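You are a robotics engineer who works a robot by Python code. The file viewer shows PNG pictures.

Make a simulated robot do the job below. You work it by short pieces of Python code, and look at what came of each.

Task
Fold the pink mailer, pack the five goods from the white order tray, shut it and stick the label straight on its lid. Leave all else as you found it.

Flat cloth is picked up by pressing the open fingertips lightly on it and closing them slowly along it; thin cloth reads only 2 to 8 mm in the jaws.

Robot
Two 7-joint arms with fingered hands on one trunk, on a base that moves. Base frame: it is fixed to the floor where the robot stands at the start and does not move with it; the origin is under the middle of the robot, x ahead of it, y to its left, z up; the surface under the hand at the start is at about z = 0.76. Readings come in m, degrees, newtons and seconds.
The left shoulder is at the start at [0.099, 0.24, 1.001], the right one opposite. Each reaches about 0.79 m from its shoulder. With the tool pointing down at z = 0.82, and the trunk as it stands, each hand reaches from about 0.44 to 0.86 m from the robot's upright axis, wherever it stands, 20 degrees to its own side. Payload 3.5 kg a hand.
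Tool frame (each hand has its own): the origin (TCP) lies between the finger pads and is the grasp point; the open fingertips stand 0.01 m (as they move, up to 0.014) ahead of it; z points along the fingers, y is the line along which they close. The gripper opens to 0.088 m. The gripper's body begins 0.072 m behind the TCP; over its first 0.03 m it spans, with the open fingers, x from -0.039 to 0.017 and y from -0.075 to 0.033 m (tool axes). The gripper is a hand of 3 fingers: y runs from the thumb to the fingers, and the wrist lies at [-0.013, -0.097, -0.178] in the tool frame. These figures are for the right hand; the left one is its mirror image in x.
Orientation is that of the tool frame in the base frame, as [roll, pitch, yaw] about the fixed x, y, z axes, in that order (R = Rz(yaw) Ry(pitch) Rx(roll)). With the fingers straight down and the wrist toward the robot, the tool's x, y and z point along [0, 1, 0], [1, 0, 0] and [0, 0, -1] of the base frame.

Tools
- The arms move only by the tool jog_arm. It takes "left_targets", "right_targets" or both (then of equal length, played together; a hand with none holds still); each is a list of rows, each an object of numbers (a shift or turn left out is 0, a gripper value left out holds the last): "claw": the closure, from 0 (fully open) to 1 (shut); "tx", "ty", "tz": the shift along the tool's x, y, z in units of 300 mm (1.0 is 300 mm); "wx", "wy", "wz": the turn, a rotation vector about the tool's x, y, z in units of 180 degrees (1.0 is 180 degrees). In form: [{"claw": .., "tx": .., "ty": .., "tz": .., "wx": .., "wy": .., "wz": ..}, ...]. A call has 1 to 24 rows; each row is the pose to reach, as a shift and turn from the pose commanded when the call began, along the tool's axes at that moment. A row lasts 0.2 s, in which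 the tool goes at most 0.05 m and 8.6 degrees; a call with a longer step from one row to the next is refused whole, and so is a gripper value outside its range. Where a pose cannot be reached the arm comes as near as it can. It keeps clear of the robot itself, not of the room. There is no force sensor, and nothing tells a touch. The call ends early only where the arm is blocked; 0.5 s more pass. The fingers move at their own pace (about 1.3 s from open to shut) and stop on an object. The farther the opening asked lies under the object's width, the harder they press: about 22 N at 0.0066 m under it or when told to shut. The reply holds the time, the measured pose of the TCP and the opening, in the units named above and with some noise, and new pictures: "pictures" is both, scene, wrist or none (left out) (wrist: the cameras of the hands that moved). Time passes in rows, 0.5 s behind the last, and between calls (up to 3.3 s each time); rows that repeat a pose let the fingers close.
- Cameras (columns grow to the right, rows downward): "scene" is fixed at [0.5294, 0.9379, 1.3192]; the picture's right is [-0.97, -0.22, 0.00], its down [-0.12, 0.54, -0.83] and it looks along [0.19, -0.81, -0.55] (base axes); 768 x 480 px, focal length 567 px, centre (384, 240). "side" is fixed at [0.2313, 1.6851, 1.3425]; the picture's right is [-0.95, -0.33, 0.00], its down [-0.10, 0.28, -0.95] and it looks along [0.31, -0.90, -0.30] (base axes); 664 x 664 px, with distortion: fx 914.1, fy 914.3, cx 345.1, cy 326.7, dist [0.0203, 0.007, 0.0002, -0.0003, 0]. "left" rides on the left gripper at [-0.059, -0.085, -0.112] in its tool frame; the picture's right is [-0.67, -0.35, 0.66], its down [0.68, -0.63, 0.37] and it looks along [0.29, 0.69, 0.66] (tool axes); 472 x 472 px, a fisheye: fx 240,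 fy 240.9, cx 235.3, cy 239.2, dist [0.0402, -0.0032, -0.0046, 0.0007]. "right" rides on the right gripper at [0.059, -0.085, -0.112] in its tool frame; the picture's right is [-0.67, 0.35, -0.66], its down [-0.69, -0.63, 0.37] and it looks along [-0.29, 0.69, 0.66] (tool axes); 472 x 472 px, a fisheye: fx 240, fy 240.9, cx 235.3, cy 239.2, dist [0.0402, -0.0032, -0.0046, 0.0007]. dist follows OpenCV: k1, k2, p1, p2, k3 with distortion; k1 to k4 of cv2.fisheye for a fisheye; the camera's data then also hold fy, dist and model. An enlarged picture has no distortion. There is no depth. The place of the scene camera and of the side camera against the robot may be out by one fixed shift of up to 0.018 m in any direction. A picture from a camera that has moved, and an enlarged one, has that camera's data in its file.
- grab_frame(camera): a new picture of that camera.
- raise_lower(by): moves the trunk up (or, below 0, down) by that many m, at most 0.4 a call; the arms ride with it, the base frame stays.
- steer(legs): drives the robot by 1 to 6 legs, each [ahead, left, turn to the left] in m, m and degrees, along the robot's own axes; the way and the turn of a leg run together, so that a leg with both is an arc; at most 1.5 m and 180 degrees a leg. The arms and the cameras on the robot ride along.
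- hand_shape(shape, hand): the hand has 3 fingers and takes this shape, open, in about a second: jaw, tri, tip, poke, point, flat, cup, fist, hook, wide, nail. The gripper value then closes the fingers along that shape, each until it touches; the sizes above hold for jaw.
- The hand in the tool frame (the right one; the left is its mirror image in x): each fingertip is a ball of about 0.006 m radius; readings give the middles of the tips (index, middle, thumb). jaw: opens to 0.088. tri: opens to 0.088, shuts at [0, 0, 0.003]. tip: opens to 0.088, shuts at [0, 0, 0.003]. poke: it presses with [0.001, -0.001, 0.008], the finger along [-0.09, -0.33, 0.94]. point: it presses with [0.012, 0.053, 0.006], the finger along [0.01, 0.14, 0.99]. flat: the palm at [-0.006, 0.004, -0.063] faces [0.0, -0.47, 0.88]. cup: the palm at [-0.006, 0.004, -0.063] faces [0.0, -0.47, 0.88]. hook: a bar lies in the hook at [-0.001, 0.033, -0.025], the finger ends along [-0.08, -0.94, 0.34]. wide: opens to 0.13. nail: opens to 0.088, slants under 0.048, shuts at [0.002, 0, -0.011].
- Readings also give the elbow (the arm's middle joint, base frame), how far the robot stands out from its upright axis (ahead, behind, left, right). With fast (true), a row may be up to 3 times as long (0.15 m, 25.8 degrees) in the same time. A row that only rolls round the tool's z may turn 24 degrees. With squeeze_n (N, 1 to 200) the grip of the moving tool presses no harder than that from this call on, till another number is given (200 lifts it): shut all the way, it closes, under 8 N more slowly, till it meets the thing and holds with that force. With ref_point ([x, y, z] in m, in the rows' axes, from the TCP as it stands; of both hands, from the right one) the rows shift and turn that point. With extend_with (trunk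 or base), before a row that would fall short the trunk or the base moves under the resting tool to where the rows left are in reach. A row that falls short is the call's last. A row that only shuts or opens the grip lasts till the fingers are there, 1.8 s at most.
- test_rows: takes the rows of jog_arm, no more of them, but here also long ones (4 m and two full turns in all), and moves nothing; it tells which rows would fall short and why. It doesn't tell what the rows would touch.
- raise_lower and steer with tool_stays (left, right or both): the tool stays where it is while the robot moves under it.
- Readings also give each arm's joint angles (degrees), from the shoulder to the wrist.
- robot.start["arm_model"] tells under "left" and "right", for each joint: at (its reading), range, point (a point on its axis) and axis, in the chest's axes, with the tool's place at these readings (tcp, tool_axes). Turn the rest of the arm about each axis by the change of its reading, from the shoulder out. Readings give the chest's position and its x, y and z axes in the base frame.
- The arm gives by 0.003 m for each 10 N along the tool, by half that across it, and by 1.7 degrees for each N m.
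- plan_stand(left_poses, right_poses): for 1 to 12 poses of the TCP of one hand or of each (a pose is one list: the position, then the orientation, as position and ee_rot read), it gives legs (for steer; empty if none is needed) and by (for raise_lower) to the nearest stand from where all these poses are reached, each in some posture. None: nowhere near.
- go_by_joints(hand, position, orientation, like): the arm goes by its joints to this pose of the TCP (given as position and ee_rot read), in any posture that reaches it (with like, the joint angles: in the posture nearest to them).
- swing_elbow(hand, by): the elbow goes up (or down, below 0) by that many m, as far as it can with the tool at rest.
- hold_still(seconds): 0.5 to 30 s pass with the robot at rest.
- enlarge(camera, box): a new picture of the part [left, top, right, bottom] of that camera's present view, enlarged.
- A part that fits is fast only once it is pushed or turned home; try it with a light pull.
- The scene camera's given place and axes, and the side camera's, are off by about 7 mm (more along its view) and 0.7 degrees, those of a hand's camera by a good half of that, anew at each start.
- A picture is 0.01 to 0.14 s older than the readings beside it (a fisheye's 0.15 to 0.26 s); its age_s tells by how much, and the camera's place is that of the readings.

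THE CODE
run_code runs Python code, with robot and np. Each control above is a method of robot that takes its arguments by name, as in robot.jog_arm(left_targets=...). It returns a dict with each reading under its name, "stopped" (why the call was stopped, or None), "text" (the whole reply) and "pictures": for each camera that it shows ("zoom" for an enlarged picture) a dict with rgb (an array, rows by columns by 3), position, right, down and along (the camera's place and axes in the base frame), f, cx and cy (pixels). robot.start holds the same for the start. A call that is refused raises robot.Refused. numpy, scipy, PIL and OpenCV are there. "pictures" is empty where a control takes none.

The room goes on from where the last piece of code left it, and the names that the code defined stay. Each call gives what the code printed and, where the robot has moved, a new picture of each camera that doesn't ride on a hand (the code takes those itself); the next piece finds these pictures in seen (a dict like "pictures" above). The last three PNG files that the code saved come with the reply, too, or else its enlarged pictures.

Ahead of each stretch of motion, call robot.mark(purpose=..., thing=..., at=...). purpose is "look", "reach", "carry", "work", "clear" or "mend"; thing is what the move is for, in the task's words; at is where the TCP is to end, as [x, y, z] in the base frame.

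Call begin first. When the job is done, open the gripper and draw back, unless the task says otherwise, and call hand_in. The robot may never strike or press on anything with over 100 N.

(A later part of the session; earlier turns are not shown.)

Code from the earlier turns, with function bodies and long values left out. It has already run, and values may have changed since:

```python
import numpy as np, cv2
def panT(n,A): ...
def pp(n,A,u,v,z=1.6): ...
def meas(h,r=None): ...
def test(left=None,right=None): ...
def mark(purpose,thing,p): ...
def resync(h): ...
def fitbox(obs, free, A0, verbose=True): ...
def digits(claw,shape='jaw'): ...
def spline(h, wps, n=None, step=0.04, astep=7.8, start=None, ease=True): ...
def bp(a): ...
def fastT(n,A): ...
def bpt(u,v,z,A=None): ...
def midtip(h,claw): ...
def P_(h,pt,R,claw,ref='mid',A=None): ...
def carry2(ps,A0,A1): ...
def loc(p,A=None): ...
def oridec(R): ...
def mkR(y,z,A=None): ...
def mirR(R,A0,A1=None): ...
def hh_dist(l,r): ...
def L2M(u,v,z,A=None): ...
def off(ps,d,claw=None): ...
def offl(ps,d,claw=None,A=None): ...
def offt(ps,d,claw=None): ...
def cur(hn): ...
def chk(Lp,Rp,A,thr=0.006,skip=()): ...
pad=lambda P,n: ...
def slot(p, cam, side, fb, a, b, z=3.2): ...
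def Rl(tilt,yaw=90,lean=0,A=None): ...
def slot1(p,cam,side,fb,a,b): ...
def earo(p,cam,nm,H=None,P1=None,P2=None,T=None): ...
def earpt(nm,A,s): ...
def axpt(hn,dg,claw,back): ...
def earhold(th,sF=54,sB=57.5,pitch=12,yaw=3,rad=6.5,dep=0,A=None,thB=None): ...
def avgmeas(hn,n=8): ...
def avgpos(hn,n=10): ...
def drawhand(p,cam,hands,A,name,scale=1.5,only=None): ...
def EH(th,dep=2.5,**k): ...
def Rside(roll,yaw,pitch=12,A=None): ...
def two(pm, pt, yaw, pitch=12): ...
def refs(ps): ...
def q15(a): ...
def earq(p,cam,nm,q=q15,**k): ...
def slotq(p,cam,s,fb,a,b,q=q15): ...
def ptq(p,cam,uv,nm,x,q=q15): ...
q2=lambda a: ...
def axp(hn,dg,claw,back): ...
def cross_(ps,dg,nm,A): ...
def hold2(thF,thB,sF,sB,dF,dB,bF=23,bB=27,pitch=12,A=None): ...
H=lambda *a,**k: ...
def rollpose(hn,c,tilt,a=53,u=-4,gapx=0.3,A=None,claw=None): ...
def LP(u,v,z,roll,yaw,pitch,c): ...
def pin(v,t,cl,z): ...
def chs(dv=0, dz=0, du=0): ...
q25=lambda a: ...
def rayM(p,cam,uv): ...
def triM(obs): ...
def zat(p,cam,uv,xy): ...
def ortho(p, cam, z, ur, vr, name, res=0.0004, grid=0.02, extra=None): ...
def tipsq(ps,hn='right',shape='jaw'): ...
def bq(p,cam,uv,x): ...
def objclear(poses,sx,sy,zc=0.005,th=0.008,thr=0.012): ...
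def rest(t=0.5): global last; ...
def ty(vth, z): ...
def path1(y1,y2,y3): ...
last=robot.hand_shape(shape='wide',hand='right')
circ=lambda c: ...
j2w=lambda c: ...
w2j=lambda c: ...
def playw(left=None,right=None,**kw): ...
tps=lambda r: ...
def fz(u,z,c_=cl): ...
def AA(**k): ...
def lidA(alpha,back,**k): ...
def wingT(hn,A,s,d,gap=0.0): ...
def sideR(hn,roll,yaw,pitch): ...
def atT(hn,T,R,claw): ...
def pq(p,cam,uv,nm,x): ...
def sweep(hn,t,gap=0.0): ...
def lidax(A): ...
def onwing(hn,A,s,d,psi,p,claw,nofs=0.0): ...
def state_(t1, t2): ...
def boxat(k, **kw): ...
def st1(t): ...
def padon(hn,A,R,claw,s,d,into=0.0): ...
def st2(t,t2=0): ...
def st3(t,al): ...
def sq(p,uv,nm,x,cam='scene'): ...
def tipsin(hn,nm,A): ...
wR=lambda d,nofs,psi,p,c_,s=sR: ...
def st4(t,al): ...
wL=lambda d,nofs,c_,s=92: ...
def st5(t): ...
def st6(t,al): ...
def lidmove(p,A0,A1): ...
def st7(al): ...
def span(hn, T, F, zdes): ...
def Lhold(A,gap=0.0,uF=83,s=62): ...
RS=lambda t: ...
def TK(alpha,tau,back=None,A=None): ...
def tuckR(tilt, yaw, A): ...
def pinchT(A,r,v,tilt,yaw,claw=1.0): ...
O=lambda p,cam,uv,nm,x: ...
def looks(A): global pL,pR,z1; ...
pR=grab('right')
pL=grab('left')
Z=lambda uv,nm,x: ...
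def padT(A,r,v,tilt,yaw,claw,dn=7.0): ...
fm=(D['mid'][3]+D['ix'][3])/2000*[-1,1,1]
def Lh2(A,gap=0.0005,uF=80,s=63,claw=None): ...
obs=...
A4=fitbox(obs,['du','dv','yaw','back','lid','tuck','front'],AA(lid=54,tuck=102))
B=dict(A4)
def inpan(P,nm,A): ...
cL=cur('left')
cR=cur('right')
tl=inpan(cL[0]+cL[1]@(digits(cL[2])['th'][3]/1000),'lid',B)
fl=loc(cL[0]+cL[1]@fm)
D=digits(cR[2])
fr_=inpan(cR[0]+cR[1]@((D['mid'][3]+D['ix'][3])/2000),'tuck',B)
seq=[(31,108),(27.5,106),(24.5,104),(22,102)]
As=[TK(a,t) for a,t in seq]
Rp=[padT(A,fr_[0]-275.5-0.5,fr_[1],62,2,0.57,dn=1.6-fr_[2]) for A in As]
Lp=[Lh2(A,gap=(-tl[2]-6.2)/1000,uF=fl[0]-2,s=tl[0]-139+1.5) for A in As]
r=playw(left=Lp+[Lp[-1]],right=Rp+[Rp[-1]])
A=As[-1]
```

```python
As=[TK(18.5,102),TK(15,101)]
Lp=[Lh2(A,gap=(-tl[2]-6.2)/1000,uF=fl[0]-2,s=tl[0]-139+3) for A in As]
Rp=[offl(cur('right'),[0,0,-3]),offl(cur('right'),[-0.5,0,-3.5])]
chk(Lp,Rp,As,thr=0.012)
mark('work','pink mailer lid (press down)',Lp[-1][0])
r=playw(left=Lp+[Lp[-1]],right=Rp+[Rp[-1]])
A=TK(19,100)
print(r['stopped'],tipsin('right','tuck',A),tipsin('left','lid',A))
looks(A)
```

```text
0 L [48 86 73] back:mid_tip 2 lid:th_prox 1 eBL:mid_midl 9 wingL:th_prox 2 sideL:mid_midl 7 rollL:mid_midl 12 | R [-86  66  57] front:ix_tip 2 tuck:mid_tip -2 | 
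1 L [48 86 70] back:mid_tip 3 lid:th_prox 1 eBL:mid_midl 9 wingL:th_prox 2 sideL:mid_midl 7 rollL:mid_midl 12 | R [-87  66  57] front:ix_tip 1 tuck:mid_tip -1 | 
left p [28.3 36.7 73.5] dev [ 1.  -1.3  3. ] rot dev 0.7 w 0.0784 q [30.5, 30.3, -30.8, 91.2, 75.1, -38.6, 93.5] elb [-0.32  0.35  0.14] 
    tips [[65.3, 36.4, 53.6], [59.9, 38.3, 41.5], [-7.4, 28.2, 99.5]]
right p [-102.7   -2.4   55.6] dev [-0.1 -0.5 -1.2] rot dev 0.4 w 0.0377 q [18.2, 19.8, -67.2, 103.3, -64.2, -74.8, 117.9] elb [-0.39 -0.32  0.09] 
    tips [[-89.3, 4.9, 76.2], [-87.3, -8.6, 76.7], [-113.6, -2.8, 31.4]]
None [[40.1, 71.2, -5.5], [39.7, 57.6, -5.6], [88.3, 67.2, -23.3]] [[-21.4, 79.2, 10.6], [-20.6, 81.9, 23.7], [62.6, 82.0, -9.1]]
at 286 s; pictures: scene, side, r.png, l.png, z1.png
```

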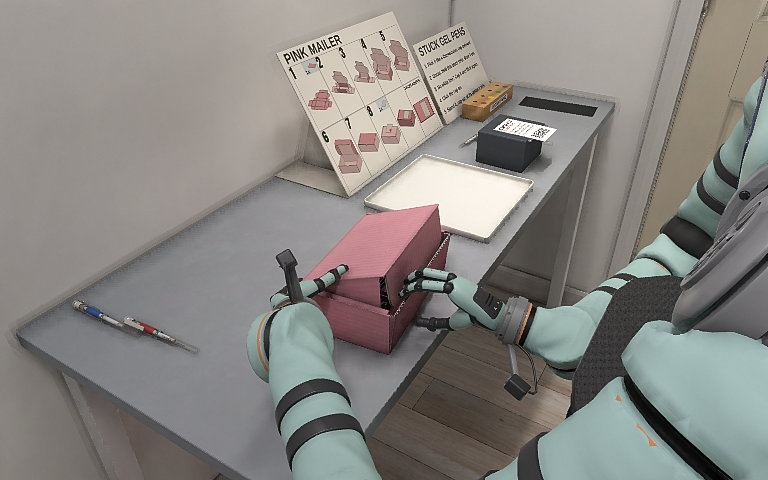

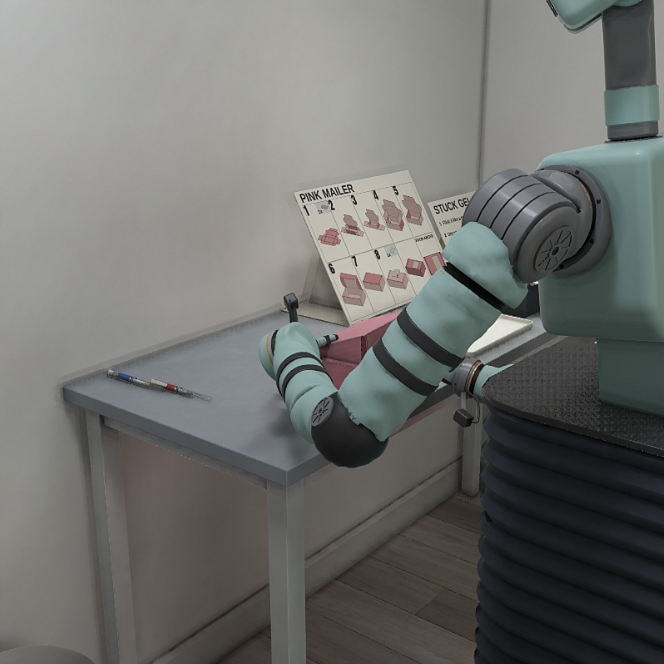

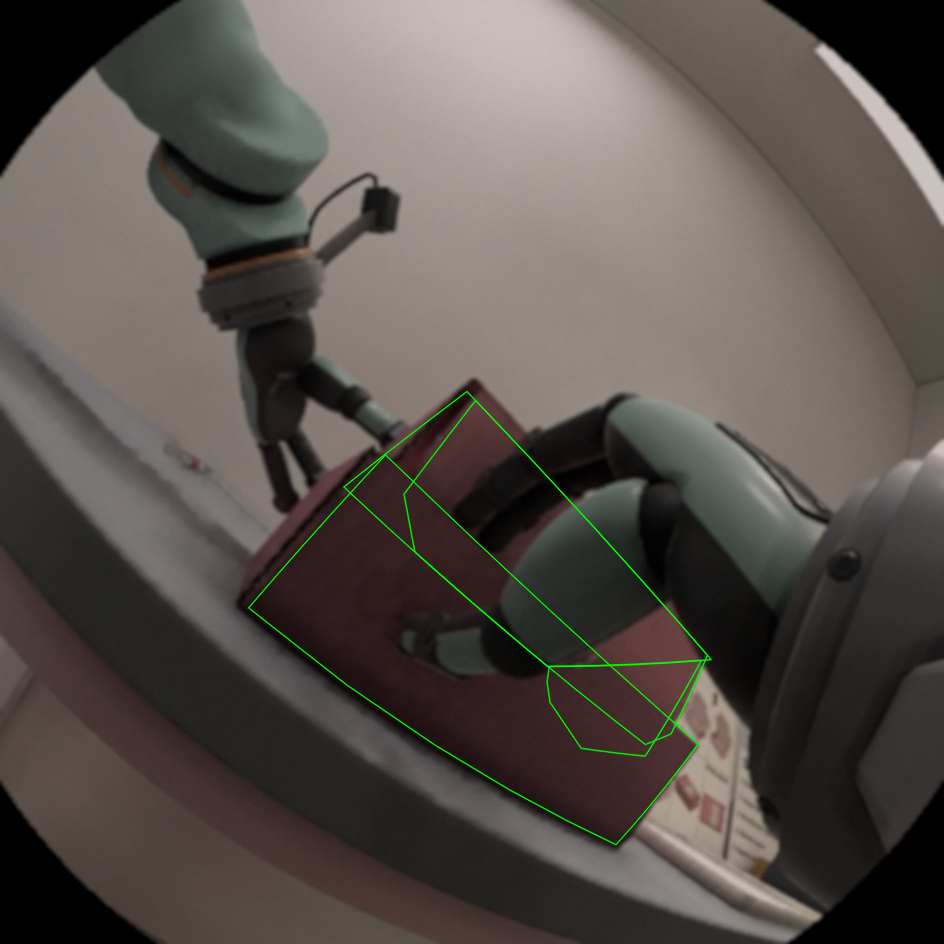

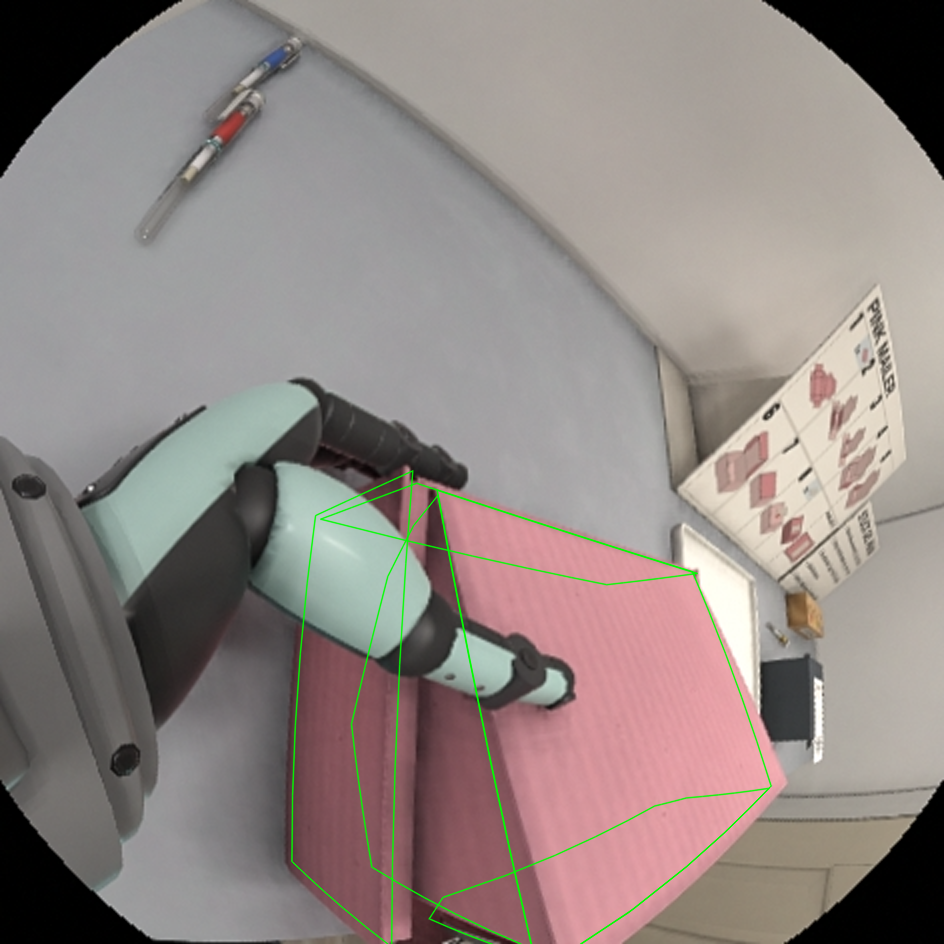

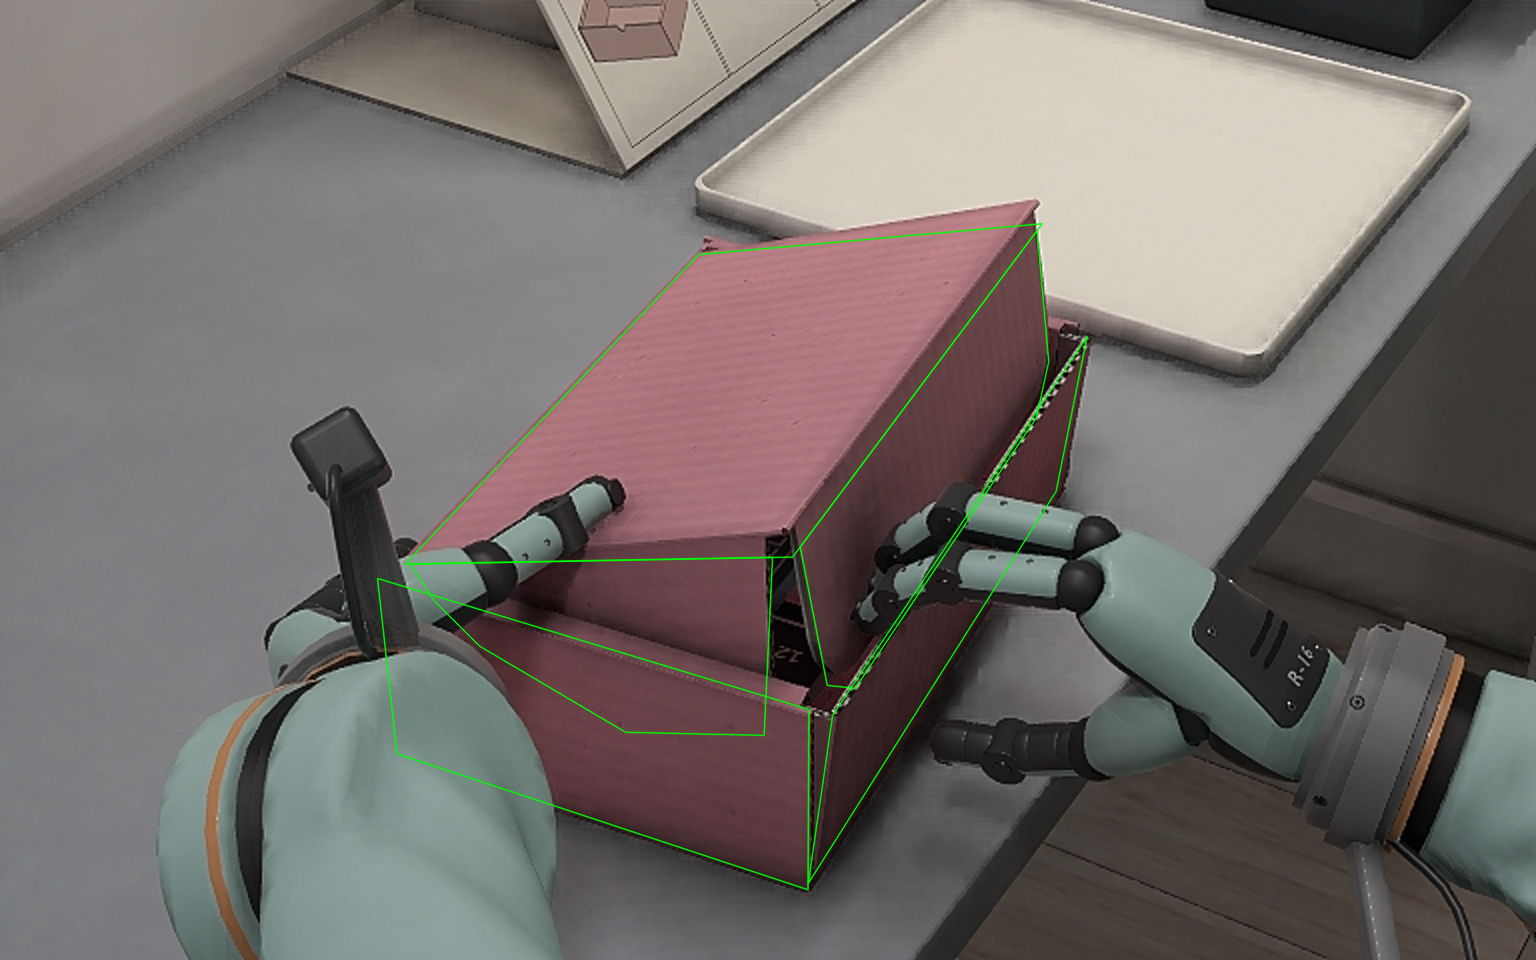

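```python
resync('right'); cR=cur('right')
Ls=[TK(11.5,98),TK(8,96)]
Lp=[Lh2(A,gap=(-tl[2]-6.2)/1000,uF=fl[0]-2,s=tl[0]-139+5) for A in Ls]
T_=lambda u,v,z,ti,c_:(bpt(u,v,z),tuckR(ti,0,B),c_)
W=[offl(cR,[-5,-2,14]),T_(-97,48,103,53,0.78),T_(-76,28,131,43,0.97),T_(-54,15,125,36,1.0)]
Rp=spline('right',W,step=0.03)
As=[TK(20,99),TK(16,97),TK(14,96)]
chk(Lp,Rp,As,thr=0.012); chk(Lp,None,Ls,thr=0.012)
tt=test(left=pad(Lp,len(Rp)),right=Rp+[]) 
```

```text
0 L [46 86 70] back:mid_tip 3 lid:th_tip -6 eBL:mid_midl 10 wingL:th_prox -6 sideL:mid_midl 8 spineL:th_prox 11 | R [-94  61  78] tuck:mid_tip 6 | 
1 L [45 86 67] back:mid_tip 3 lid:th_tip -6 eBL:mid_midl 10 wingL:th_prox -6 sideL:mid_midl 8 spineL:th_prox 8 rollL:th_prox 9 | R [-96  51  98]  | 
2 L [45 86 67]  | R [-92  40 118]  | 
3 L [45 86 67]  | R [-75  27 131]  | 
4 L [45 86 67]  | R [-54  15 125] lid:th_tip 8 tuck:th_tip 10 | 
0 L [46 86 70] back:mid_tip 3 lid:th_prox 1 eBL:mid_midl 10 wingL:th_prox 2 sideL:mid_midl 8 spineL:th_prox 11 | R [-87  66  56] front:ix_tip 0 lid:mid_midl 7 tuck:mid_tip -2 | 
1 L [45 86 67] back:mid_tip 3 lid:th_prox 1 eBL:mid_midl 10 wingL:th_prox 2 sideL:mid_midl 8 spineL:th_prox 8 rollL:th_prox 9 | R [-87  66  56]  | 
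every row is in reach
left fingertips at the last pose, as now bent (base frame): [[0.782, 0.332, 0.814], [0.779, 0.336, 0.801], [0.707, 0.35, 0.852]]
right fingertips at the last pose, as now bent (base frame): [[0.658, 0.299, 0.898], [0.655, 0.285, 0.899], [0.617, 0.302, 0.869]]
at 286 s; pictures: scene, side
```

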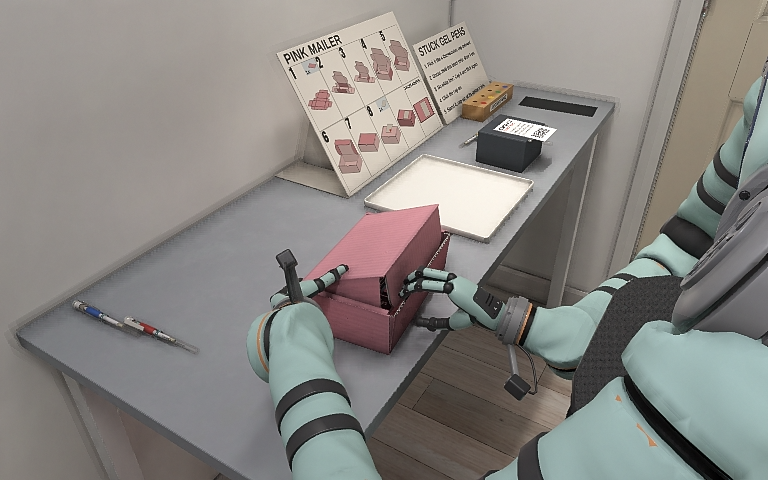

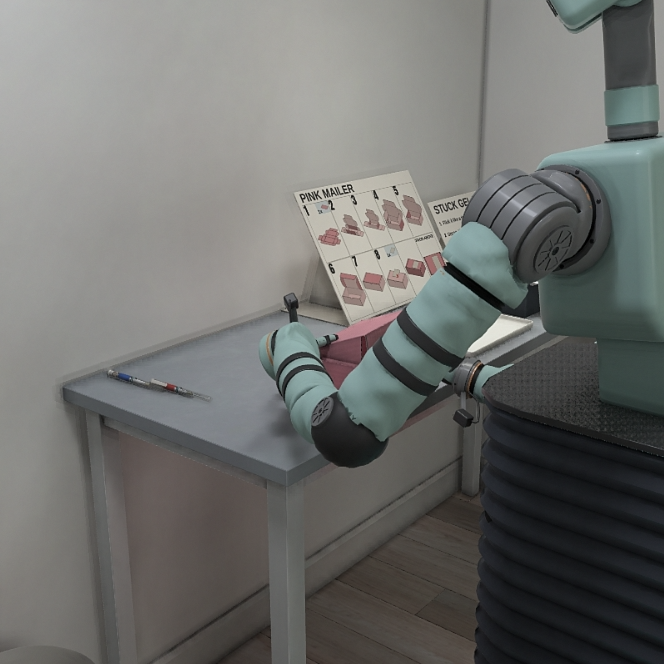

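```python
Rq=[offl(cR,[-2,0,1])]+Rp
mark('reach','pink mailer lid (front edge)',Rp[-1][0])
r=playw(left=pad(Lp,len(Rq)),right=Rq)
A=TK(14,96)
print(r['stopped'],tipsin('left','lid',A))
looks(A)
```

```text
left p [23.8 35.9 70. ] dev [-1.2 -1.7  2.6] rot dev 0.6 w 0.076 q [29.0, 29.8, -31.0, 91.8, 72.2, -34.6, 87.7] elb [-0.32  0.35  0.13] 
    tips [[62.3, 36.0, 53.2], [58.3, 38.2, 41.2], [-14.8, 28.3, 91.3]]
right p [-61.4 -48.1 124.8] dev [ 1.  -0.2 -0.2] rot dev 0.3 w 0.0078 q [21.9, 19.5, -46.4, 127.2, -6.7, -84.9, 74.6] elb [-0.36 -0.32  0.1 ] 
    tips [[-52.8, -42.0, 125.9], [-50.4, -55.9, 126.4], [-68.6, -49.2, 116.4]]
None [[-17.6, 79.2, 13.5], [-17.0, 82.0, 26.0], [66.7, 83.2, -4.7]]
at 288 s; pictures: scene, side, r.png, l.png, z1.png
```

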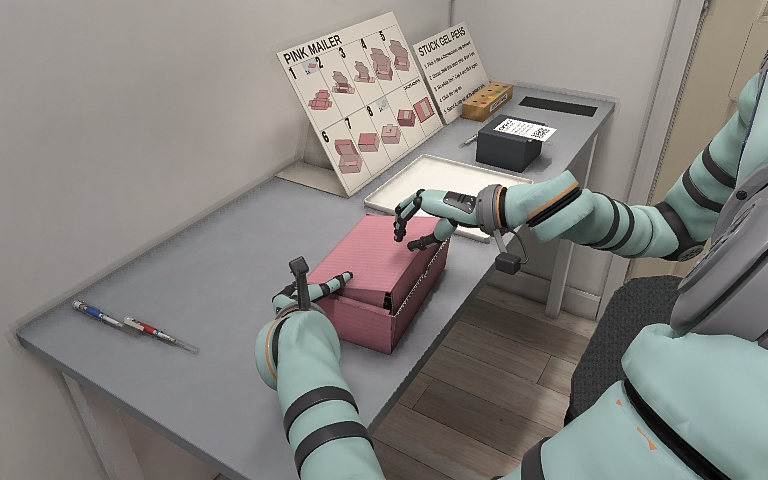

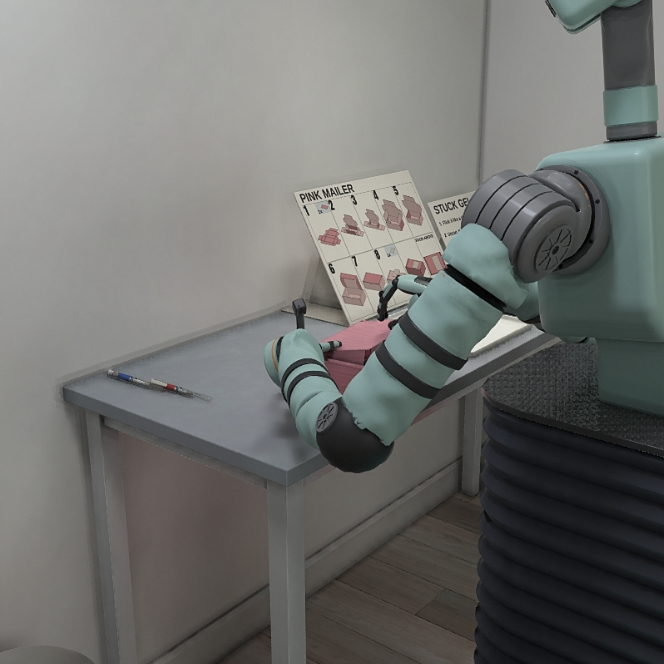

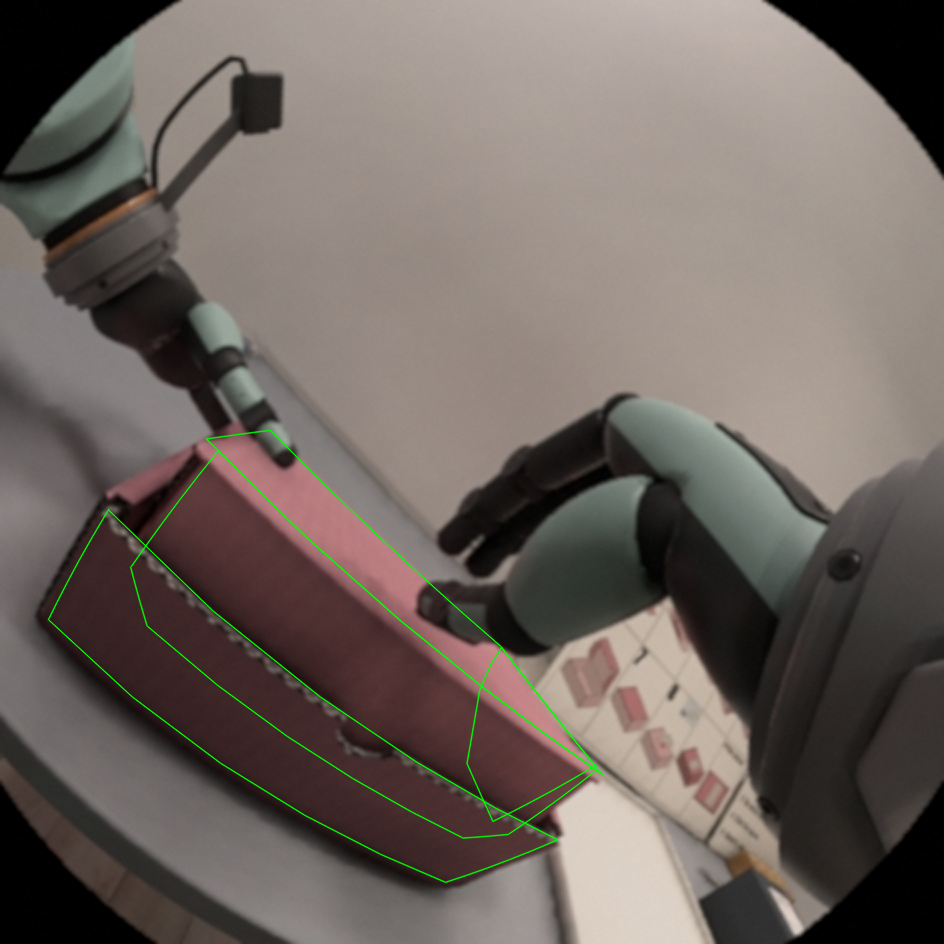

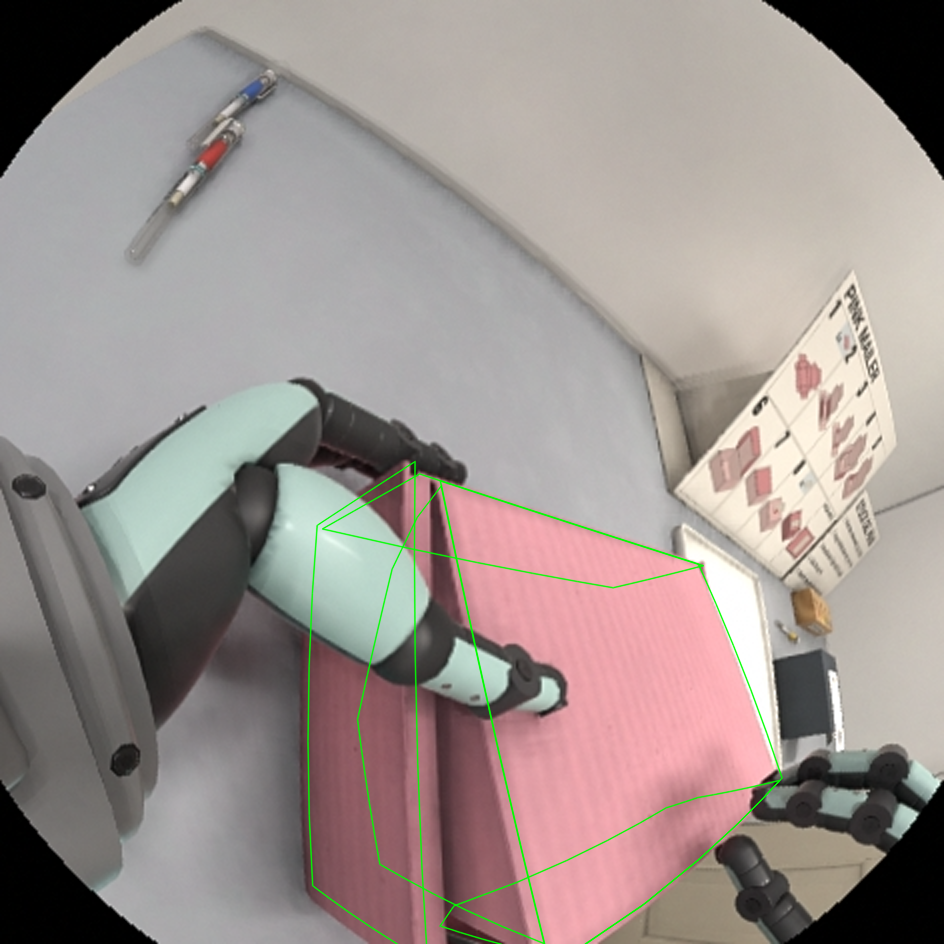

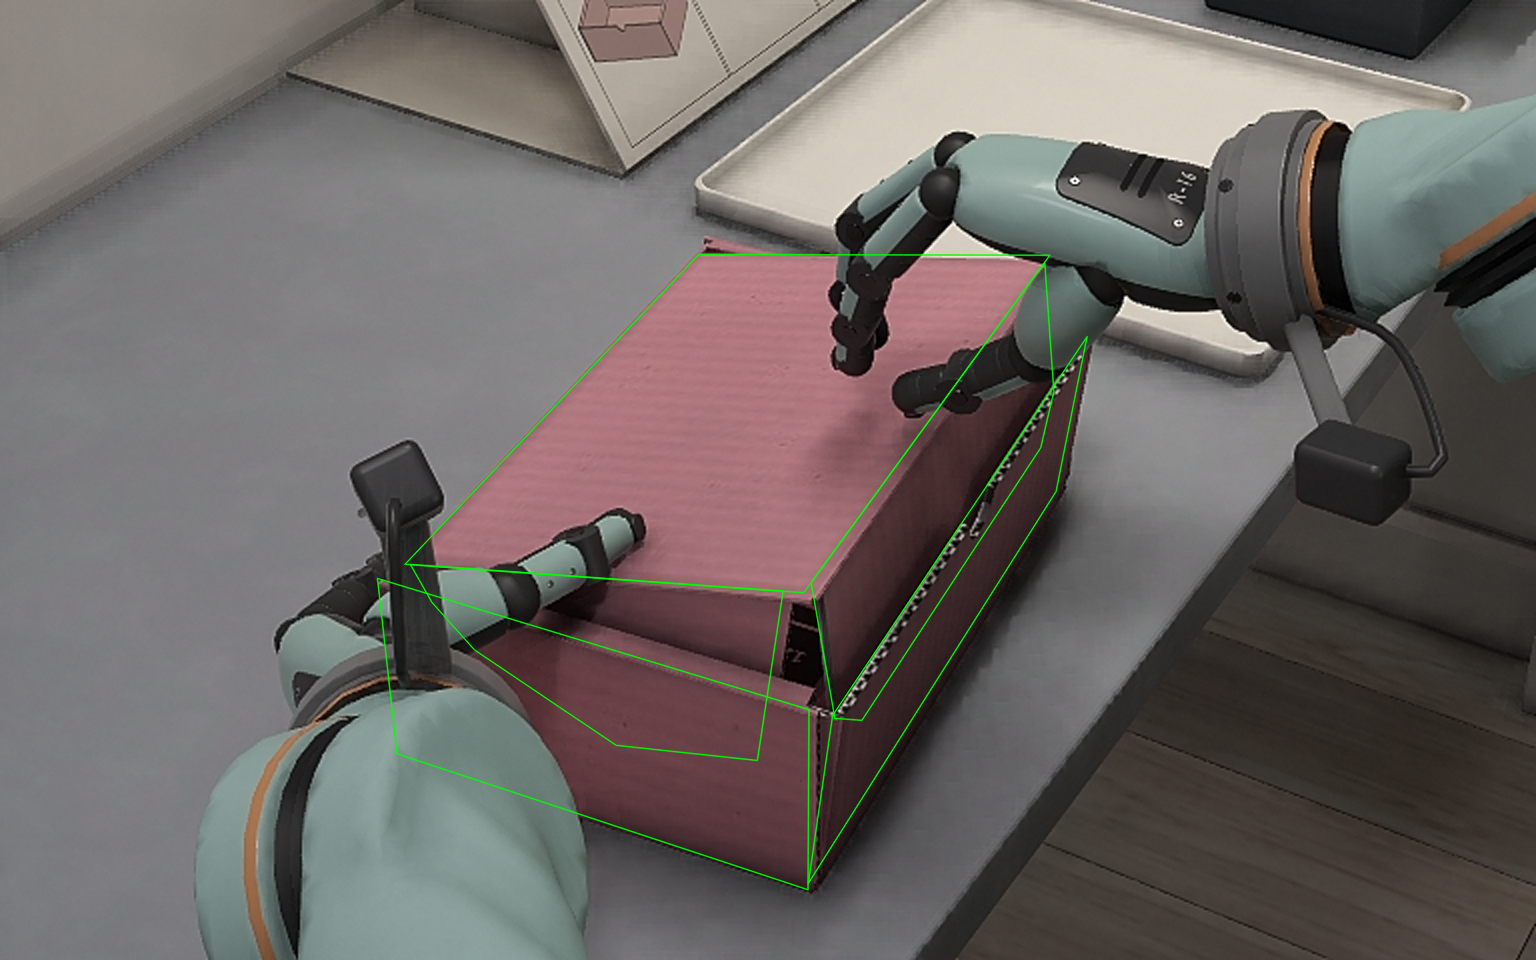

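```python
B['du']=-8.0; B['yaw']=8.7
Rp=[T_(-50,15,115,36,1.0),T_(-51.5,15,103,36,1.0),T_(-52.5,15,93,36,1.0),T_(-53,15,86,36,1.0),T_(-53,15,83,36,1.0)]
mark('work','pink mailer lid (press home)',Rp[-1][0])
r=playw(right=Rp+[Rp[-1]])
A=TK(0,90)
print(r['stopped'],tipsin('right','lid',A),tipsin('left','lid',A))
looks(A)
```

```text
left p [25.4 35.7 67.8] dev [ 0.3 -2.   0.4] rot dev 0.4 w 0.0775 q [29.0, 29.9, -31.1, 91.7, 72.3, -34.3, 87.2] elb [-0.32  0.36  0.14] 
    tips [[64.4, 36.8, 52.1], [60.0, 38.0, 39.1], [-13.3, 28.0, 88.9]]
right p [-62.2 -47.1  85. ] dev [0.5 0.7 2. ] rot dev 0.3 w 0.0 q [20.1, 21.7, -49.5, 122.0, -13.7, -78.2, 79.5] elb [-0.37 -0.33  0.09] 
    tips [[-62.6, -42.1, 82.9], [-58.1, -55.4, 83.6], [-62.5, -49.5, 84.0]]
None [[120.0, 20.6, -12.3], [117.6, 6.8, -13.0], [121.0, 13.3, -13.5]] [[-17.5, 79.4, 18.5], [-13.3, 81.2, 31.4], [60.7, 82.5, -18.3]]
at 290 s; pictures: scene, side, r.png, l.png, z1.png
```

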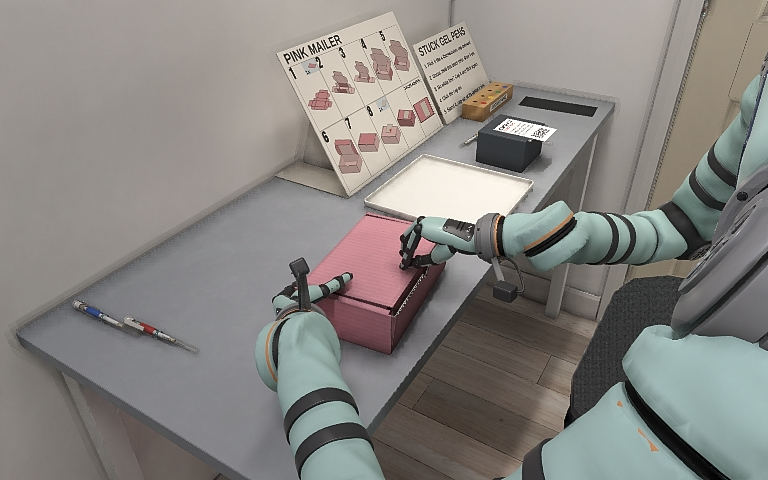

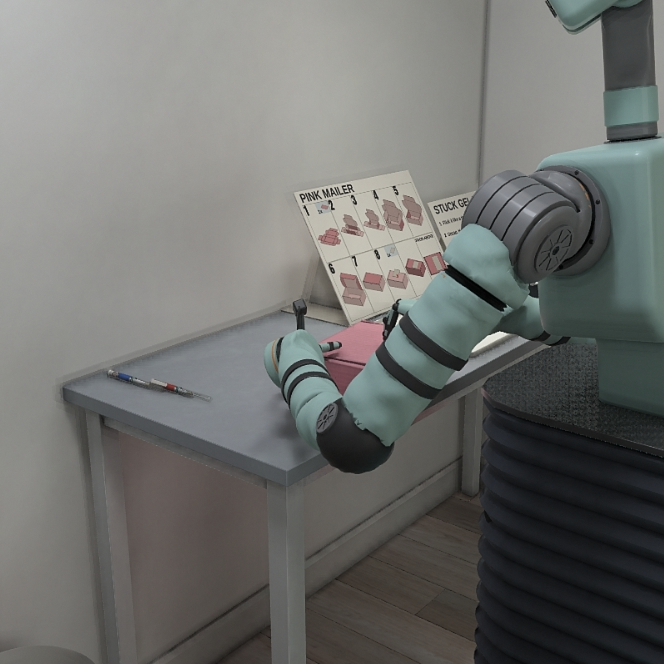

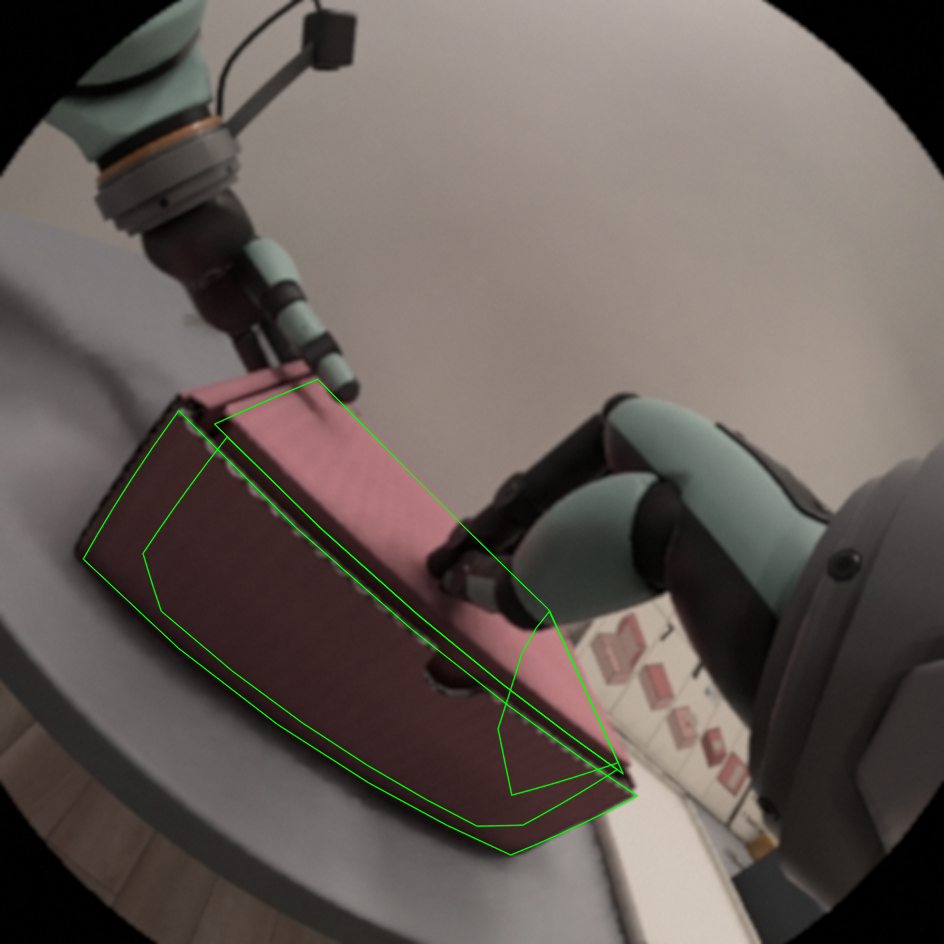

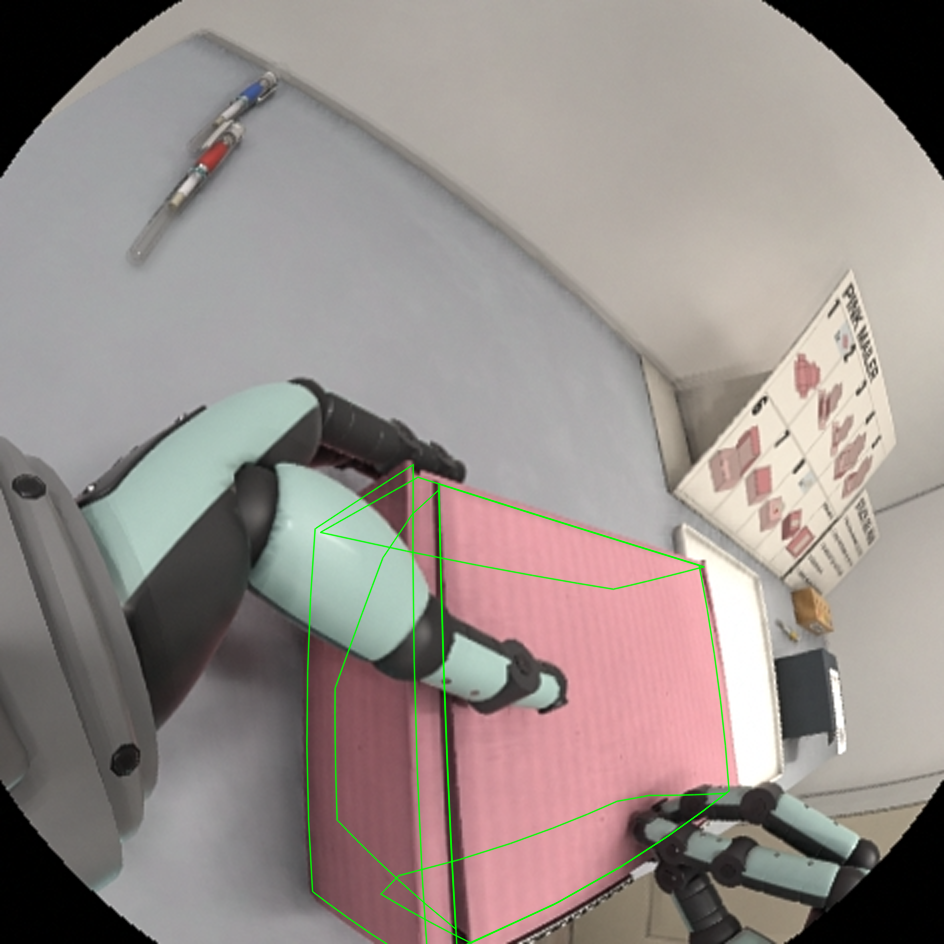

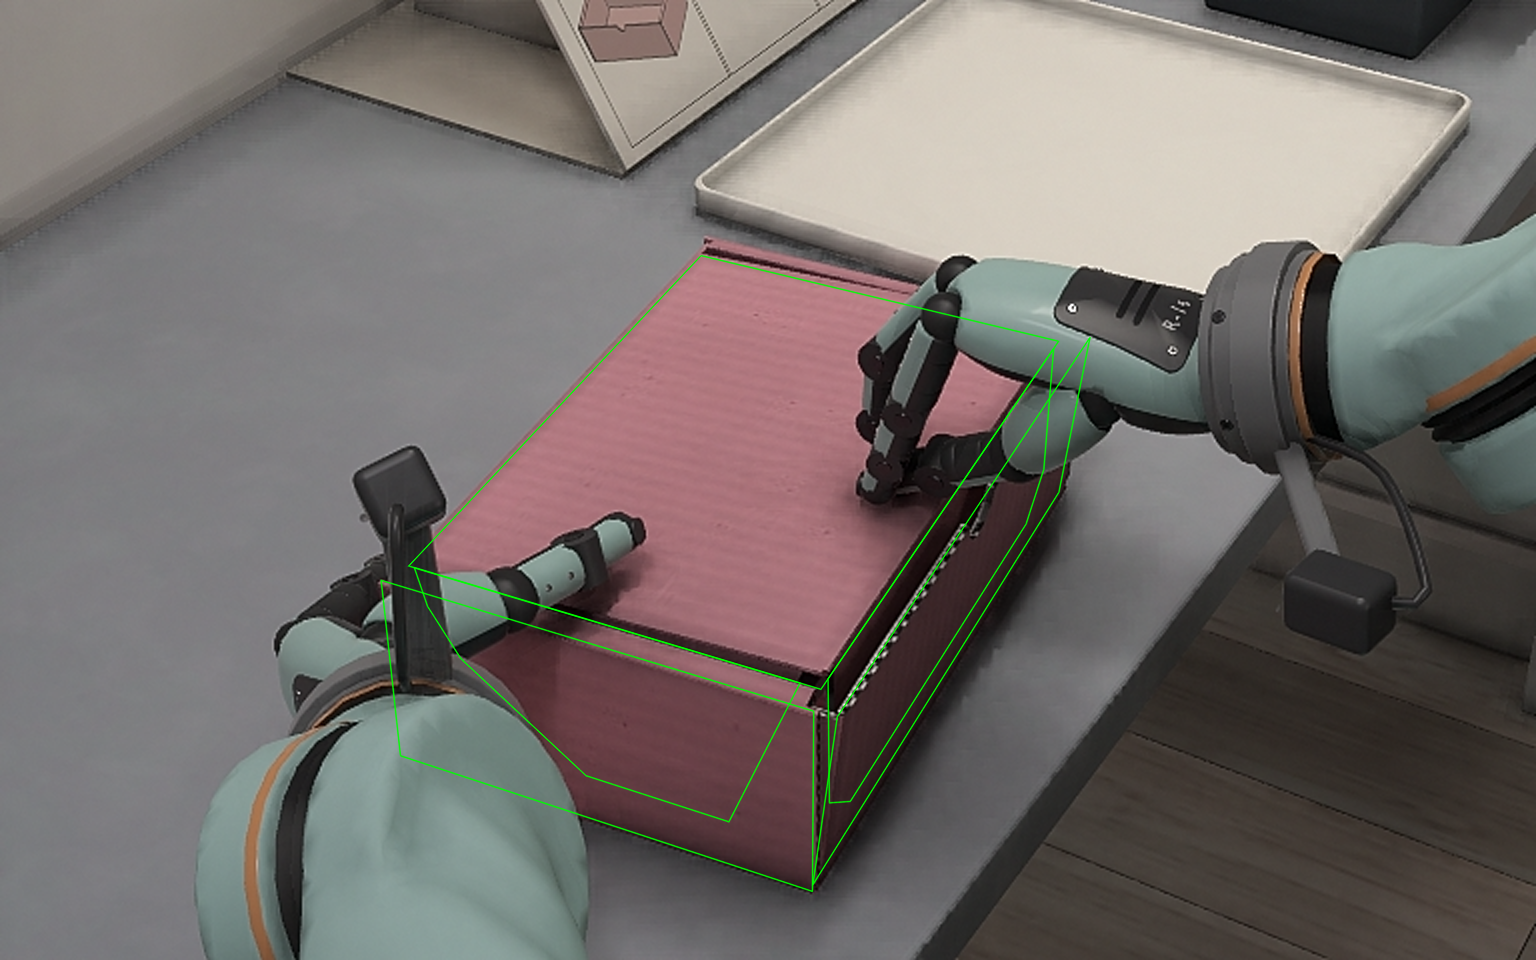

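```python
Rp=[T_(-53,15,79,36,1.0),T_(-53,15,76,36,1.0)]
mark('work','pink mailer lid (press home)',Rp[-1][0])
r=playw(right=Rp+[Rp[-1]])
print(r['stopped'],tipsin('right','lid',A))
looks(A)
```

```text
left p [25.3 35.5 67.9] dev [ 0.3 -2.1  0.5] rot dev 0.4 w 0.0775 q [29.0, 29.8, -31.1, 91.7, 72.3, -34.3, 87.1] elb [-0.32  0.36  0.14] 
    tips [[64.4, 36.6, 52.2], [60.0, 37.9, 39.2], [-13.4, 27.9, 89.0]]
right p [-60.3 -47.5  77.4] dev [2.3 0.3 1.4] rot dev 0.3 w 0.0 q [19.8, 21.8, -49.8, 120.8, -14.8, -77.0, 80.2] elb [-0.37 -0.33  0.1 ] 
    tips [[-60.7, -42.5, 75.3], [-56.2, -55.8, 76.0], [-60.6, -49.9, 76.4]]
None [[118.2, 19.9, -4.7], [115.8, 6.2, -5.4], [119.3, 12.7, -5.9]]
at 291 s; pictures: scene, side, r.png, l.png, z1.png
```

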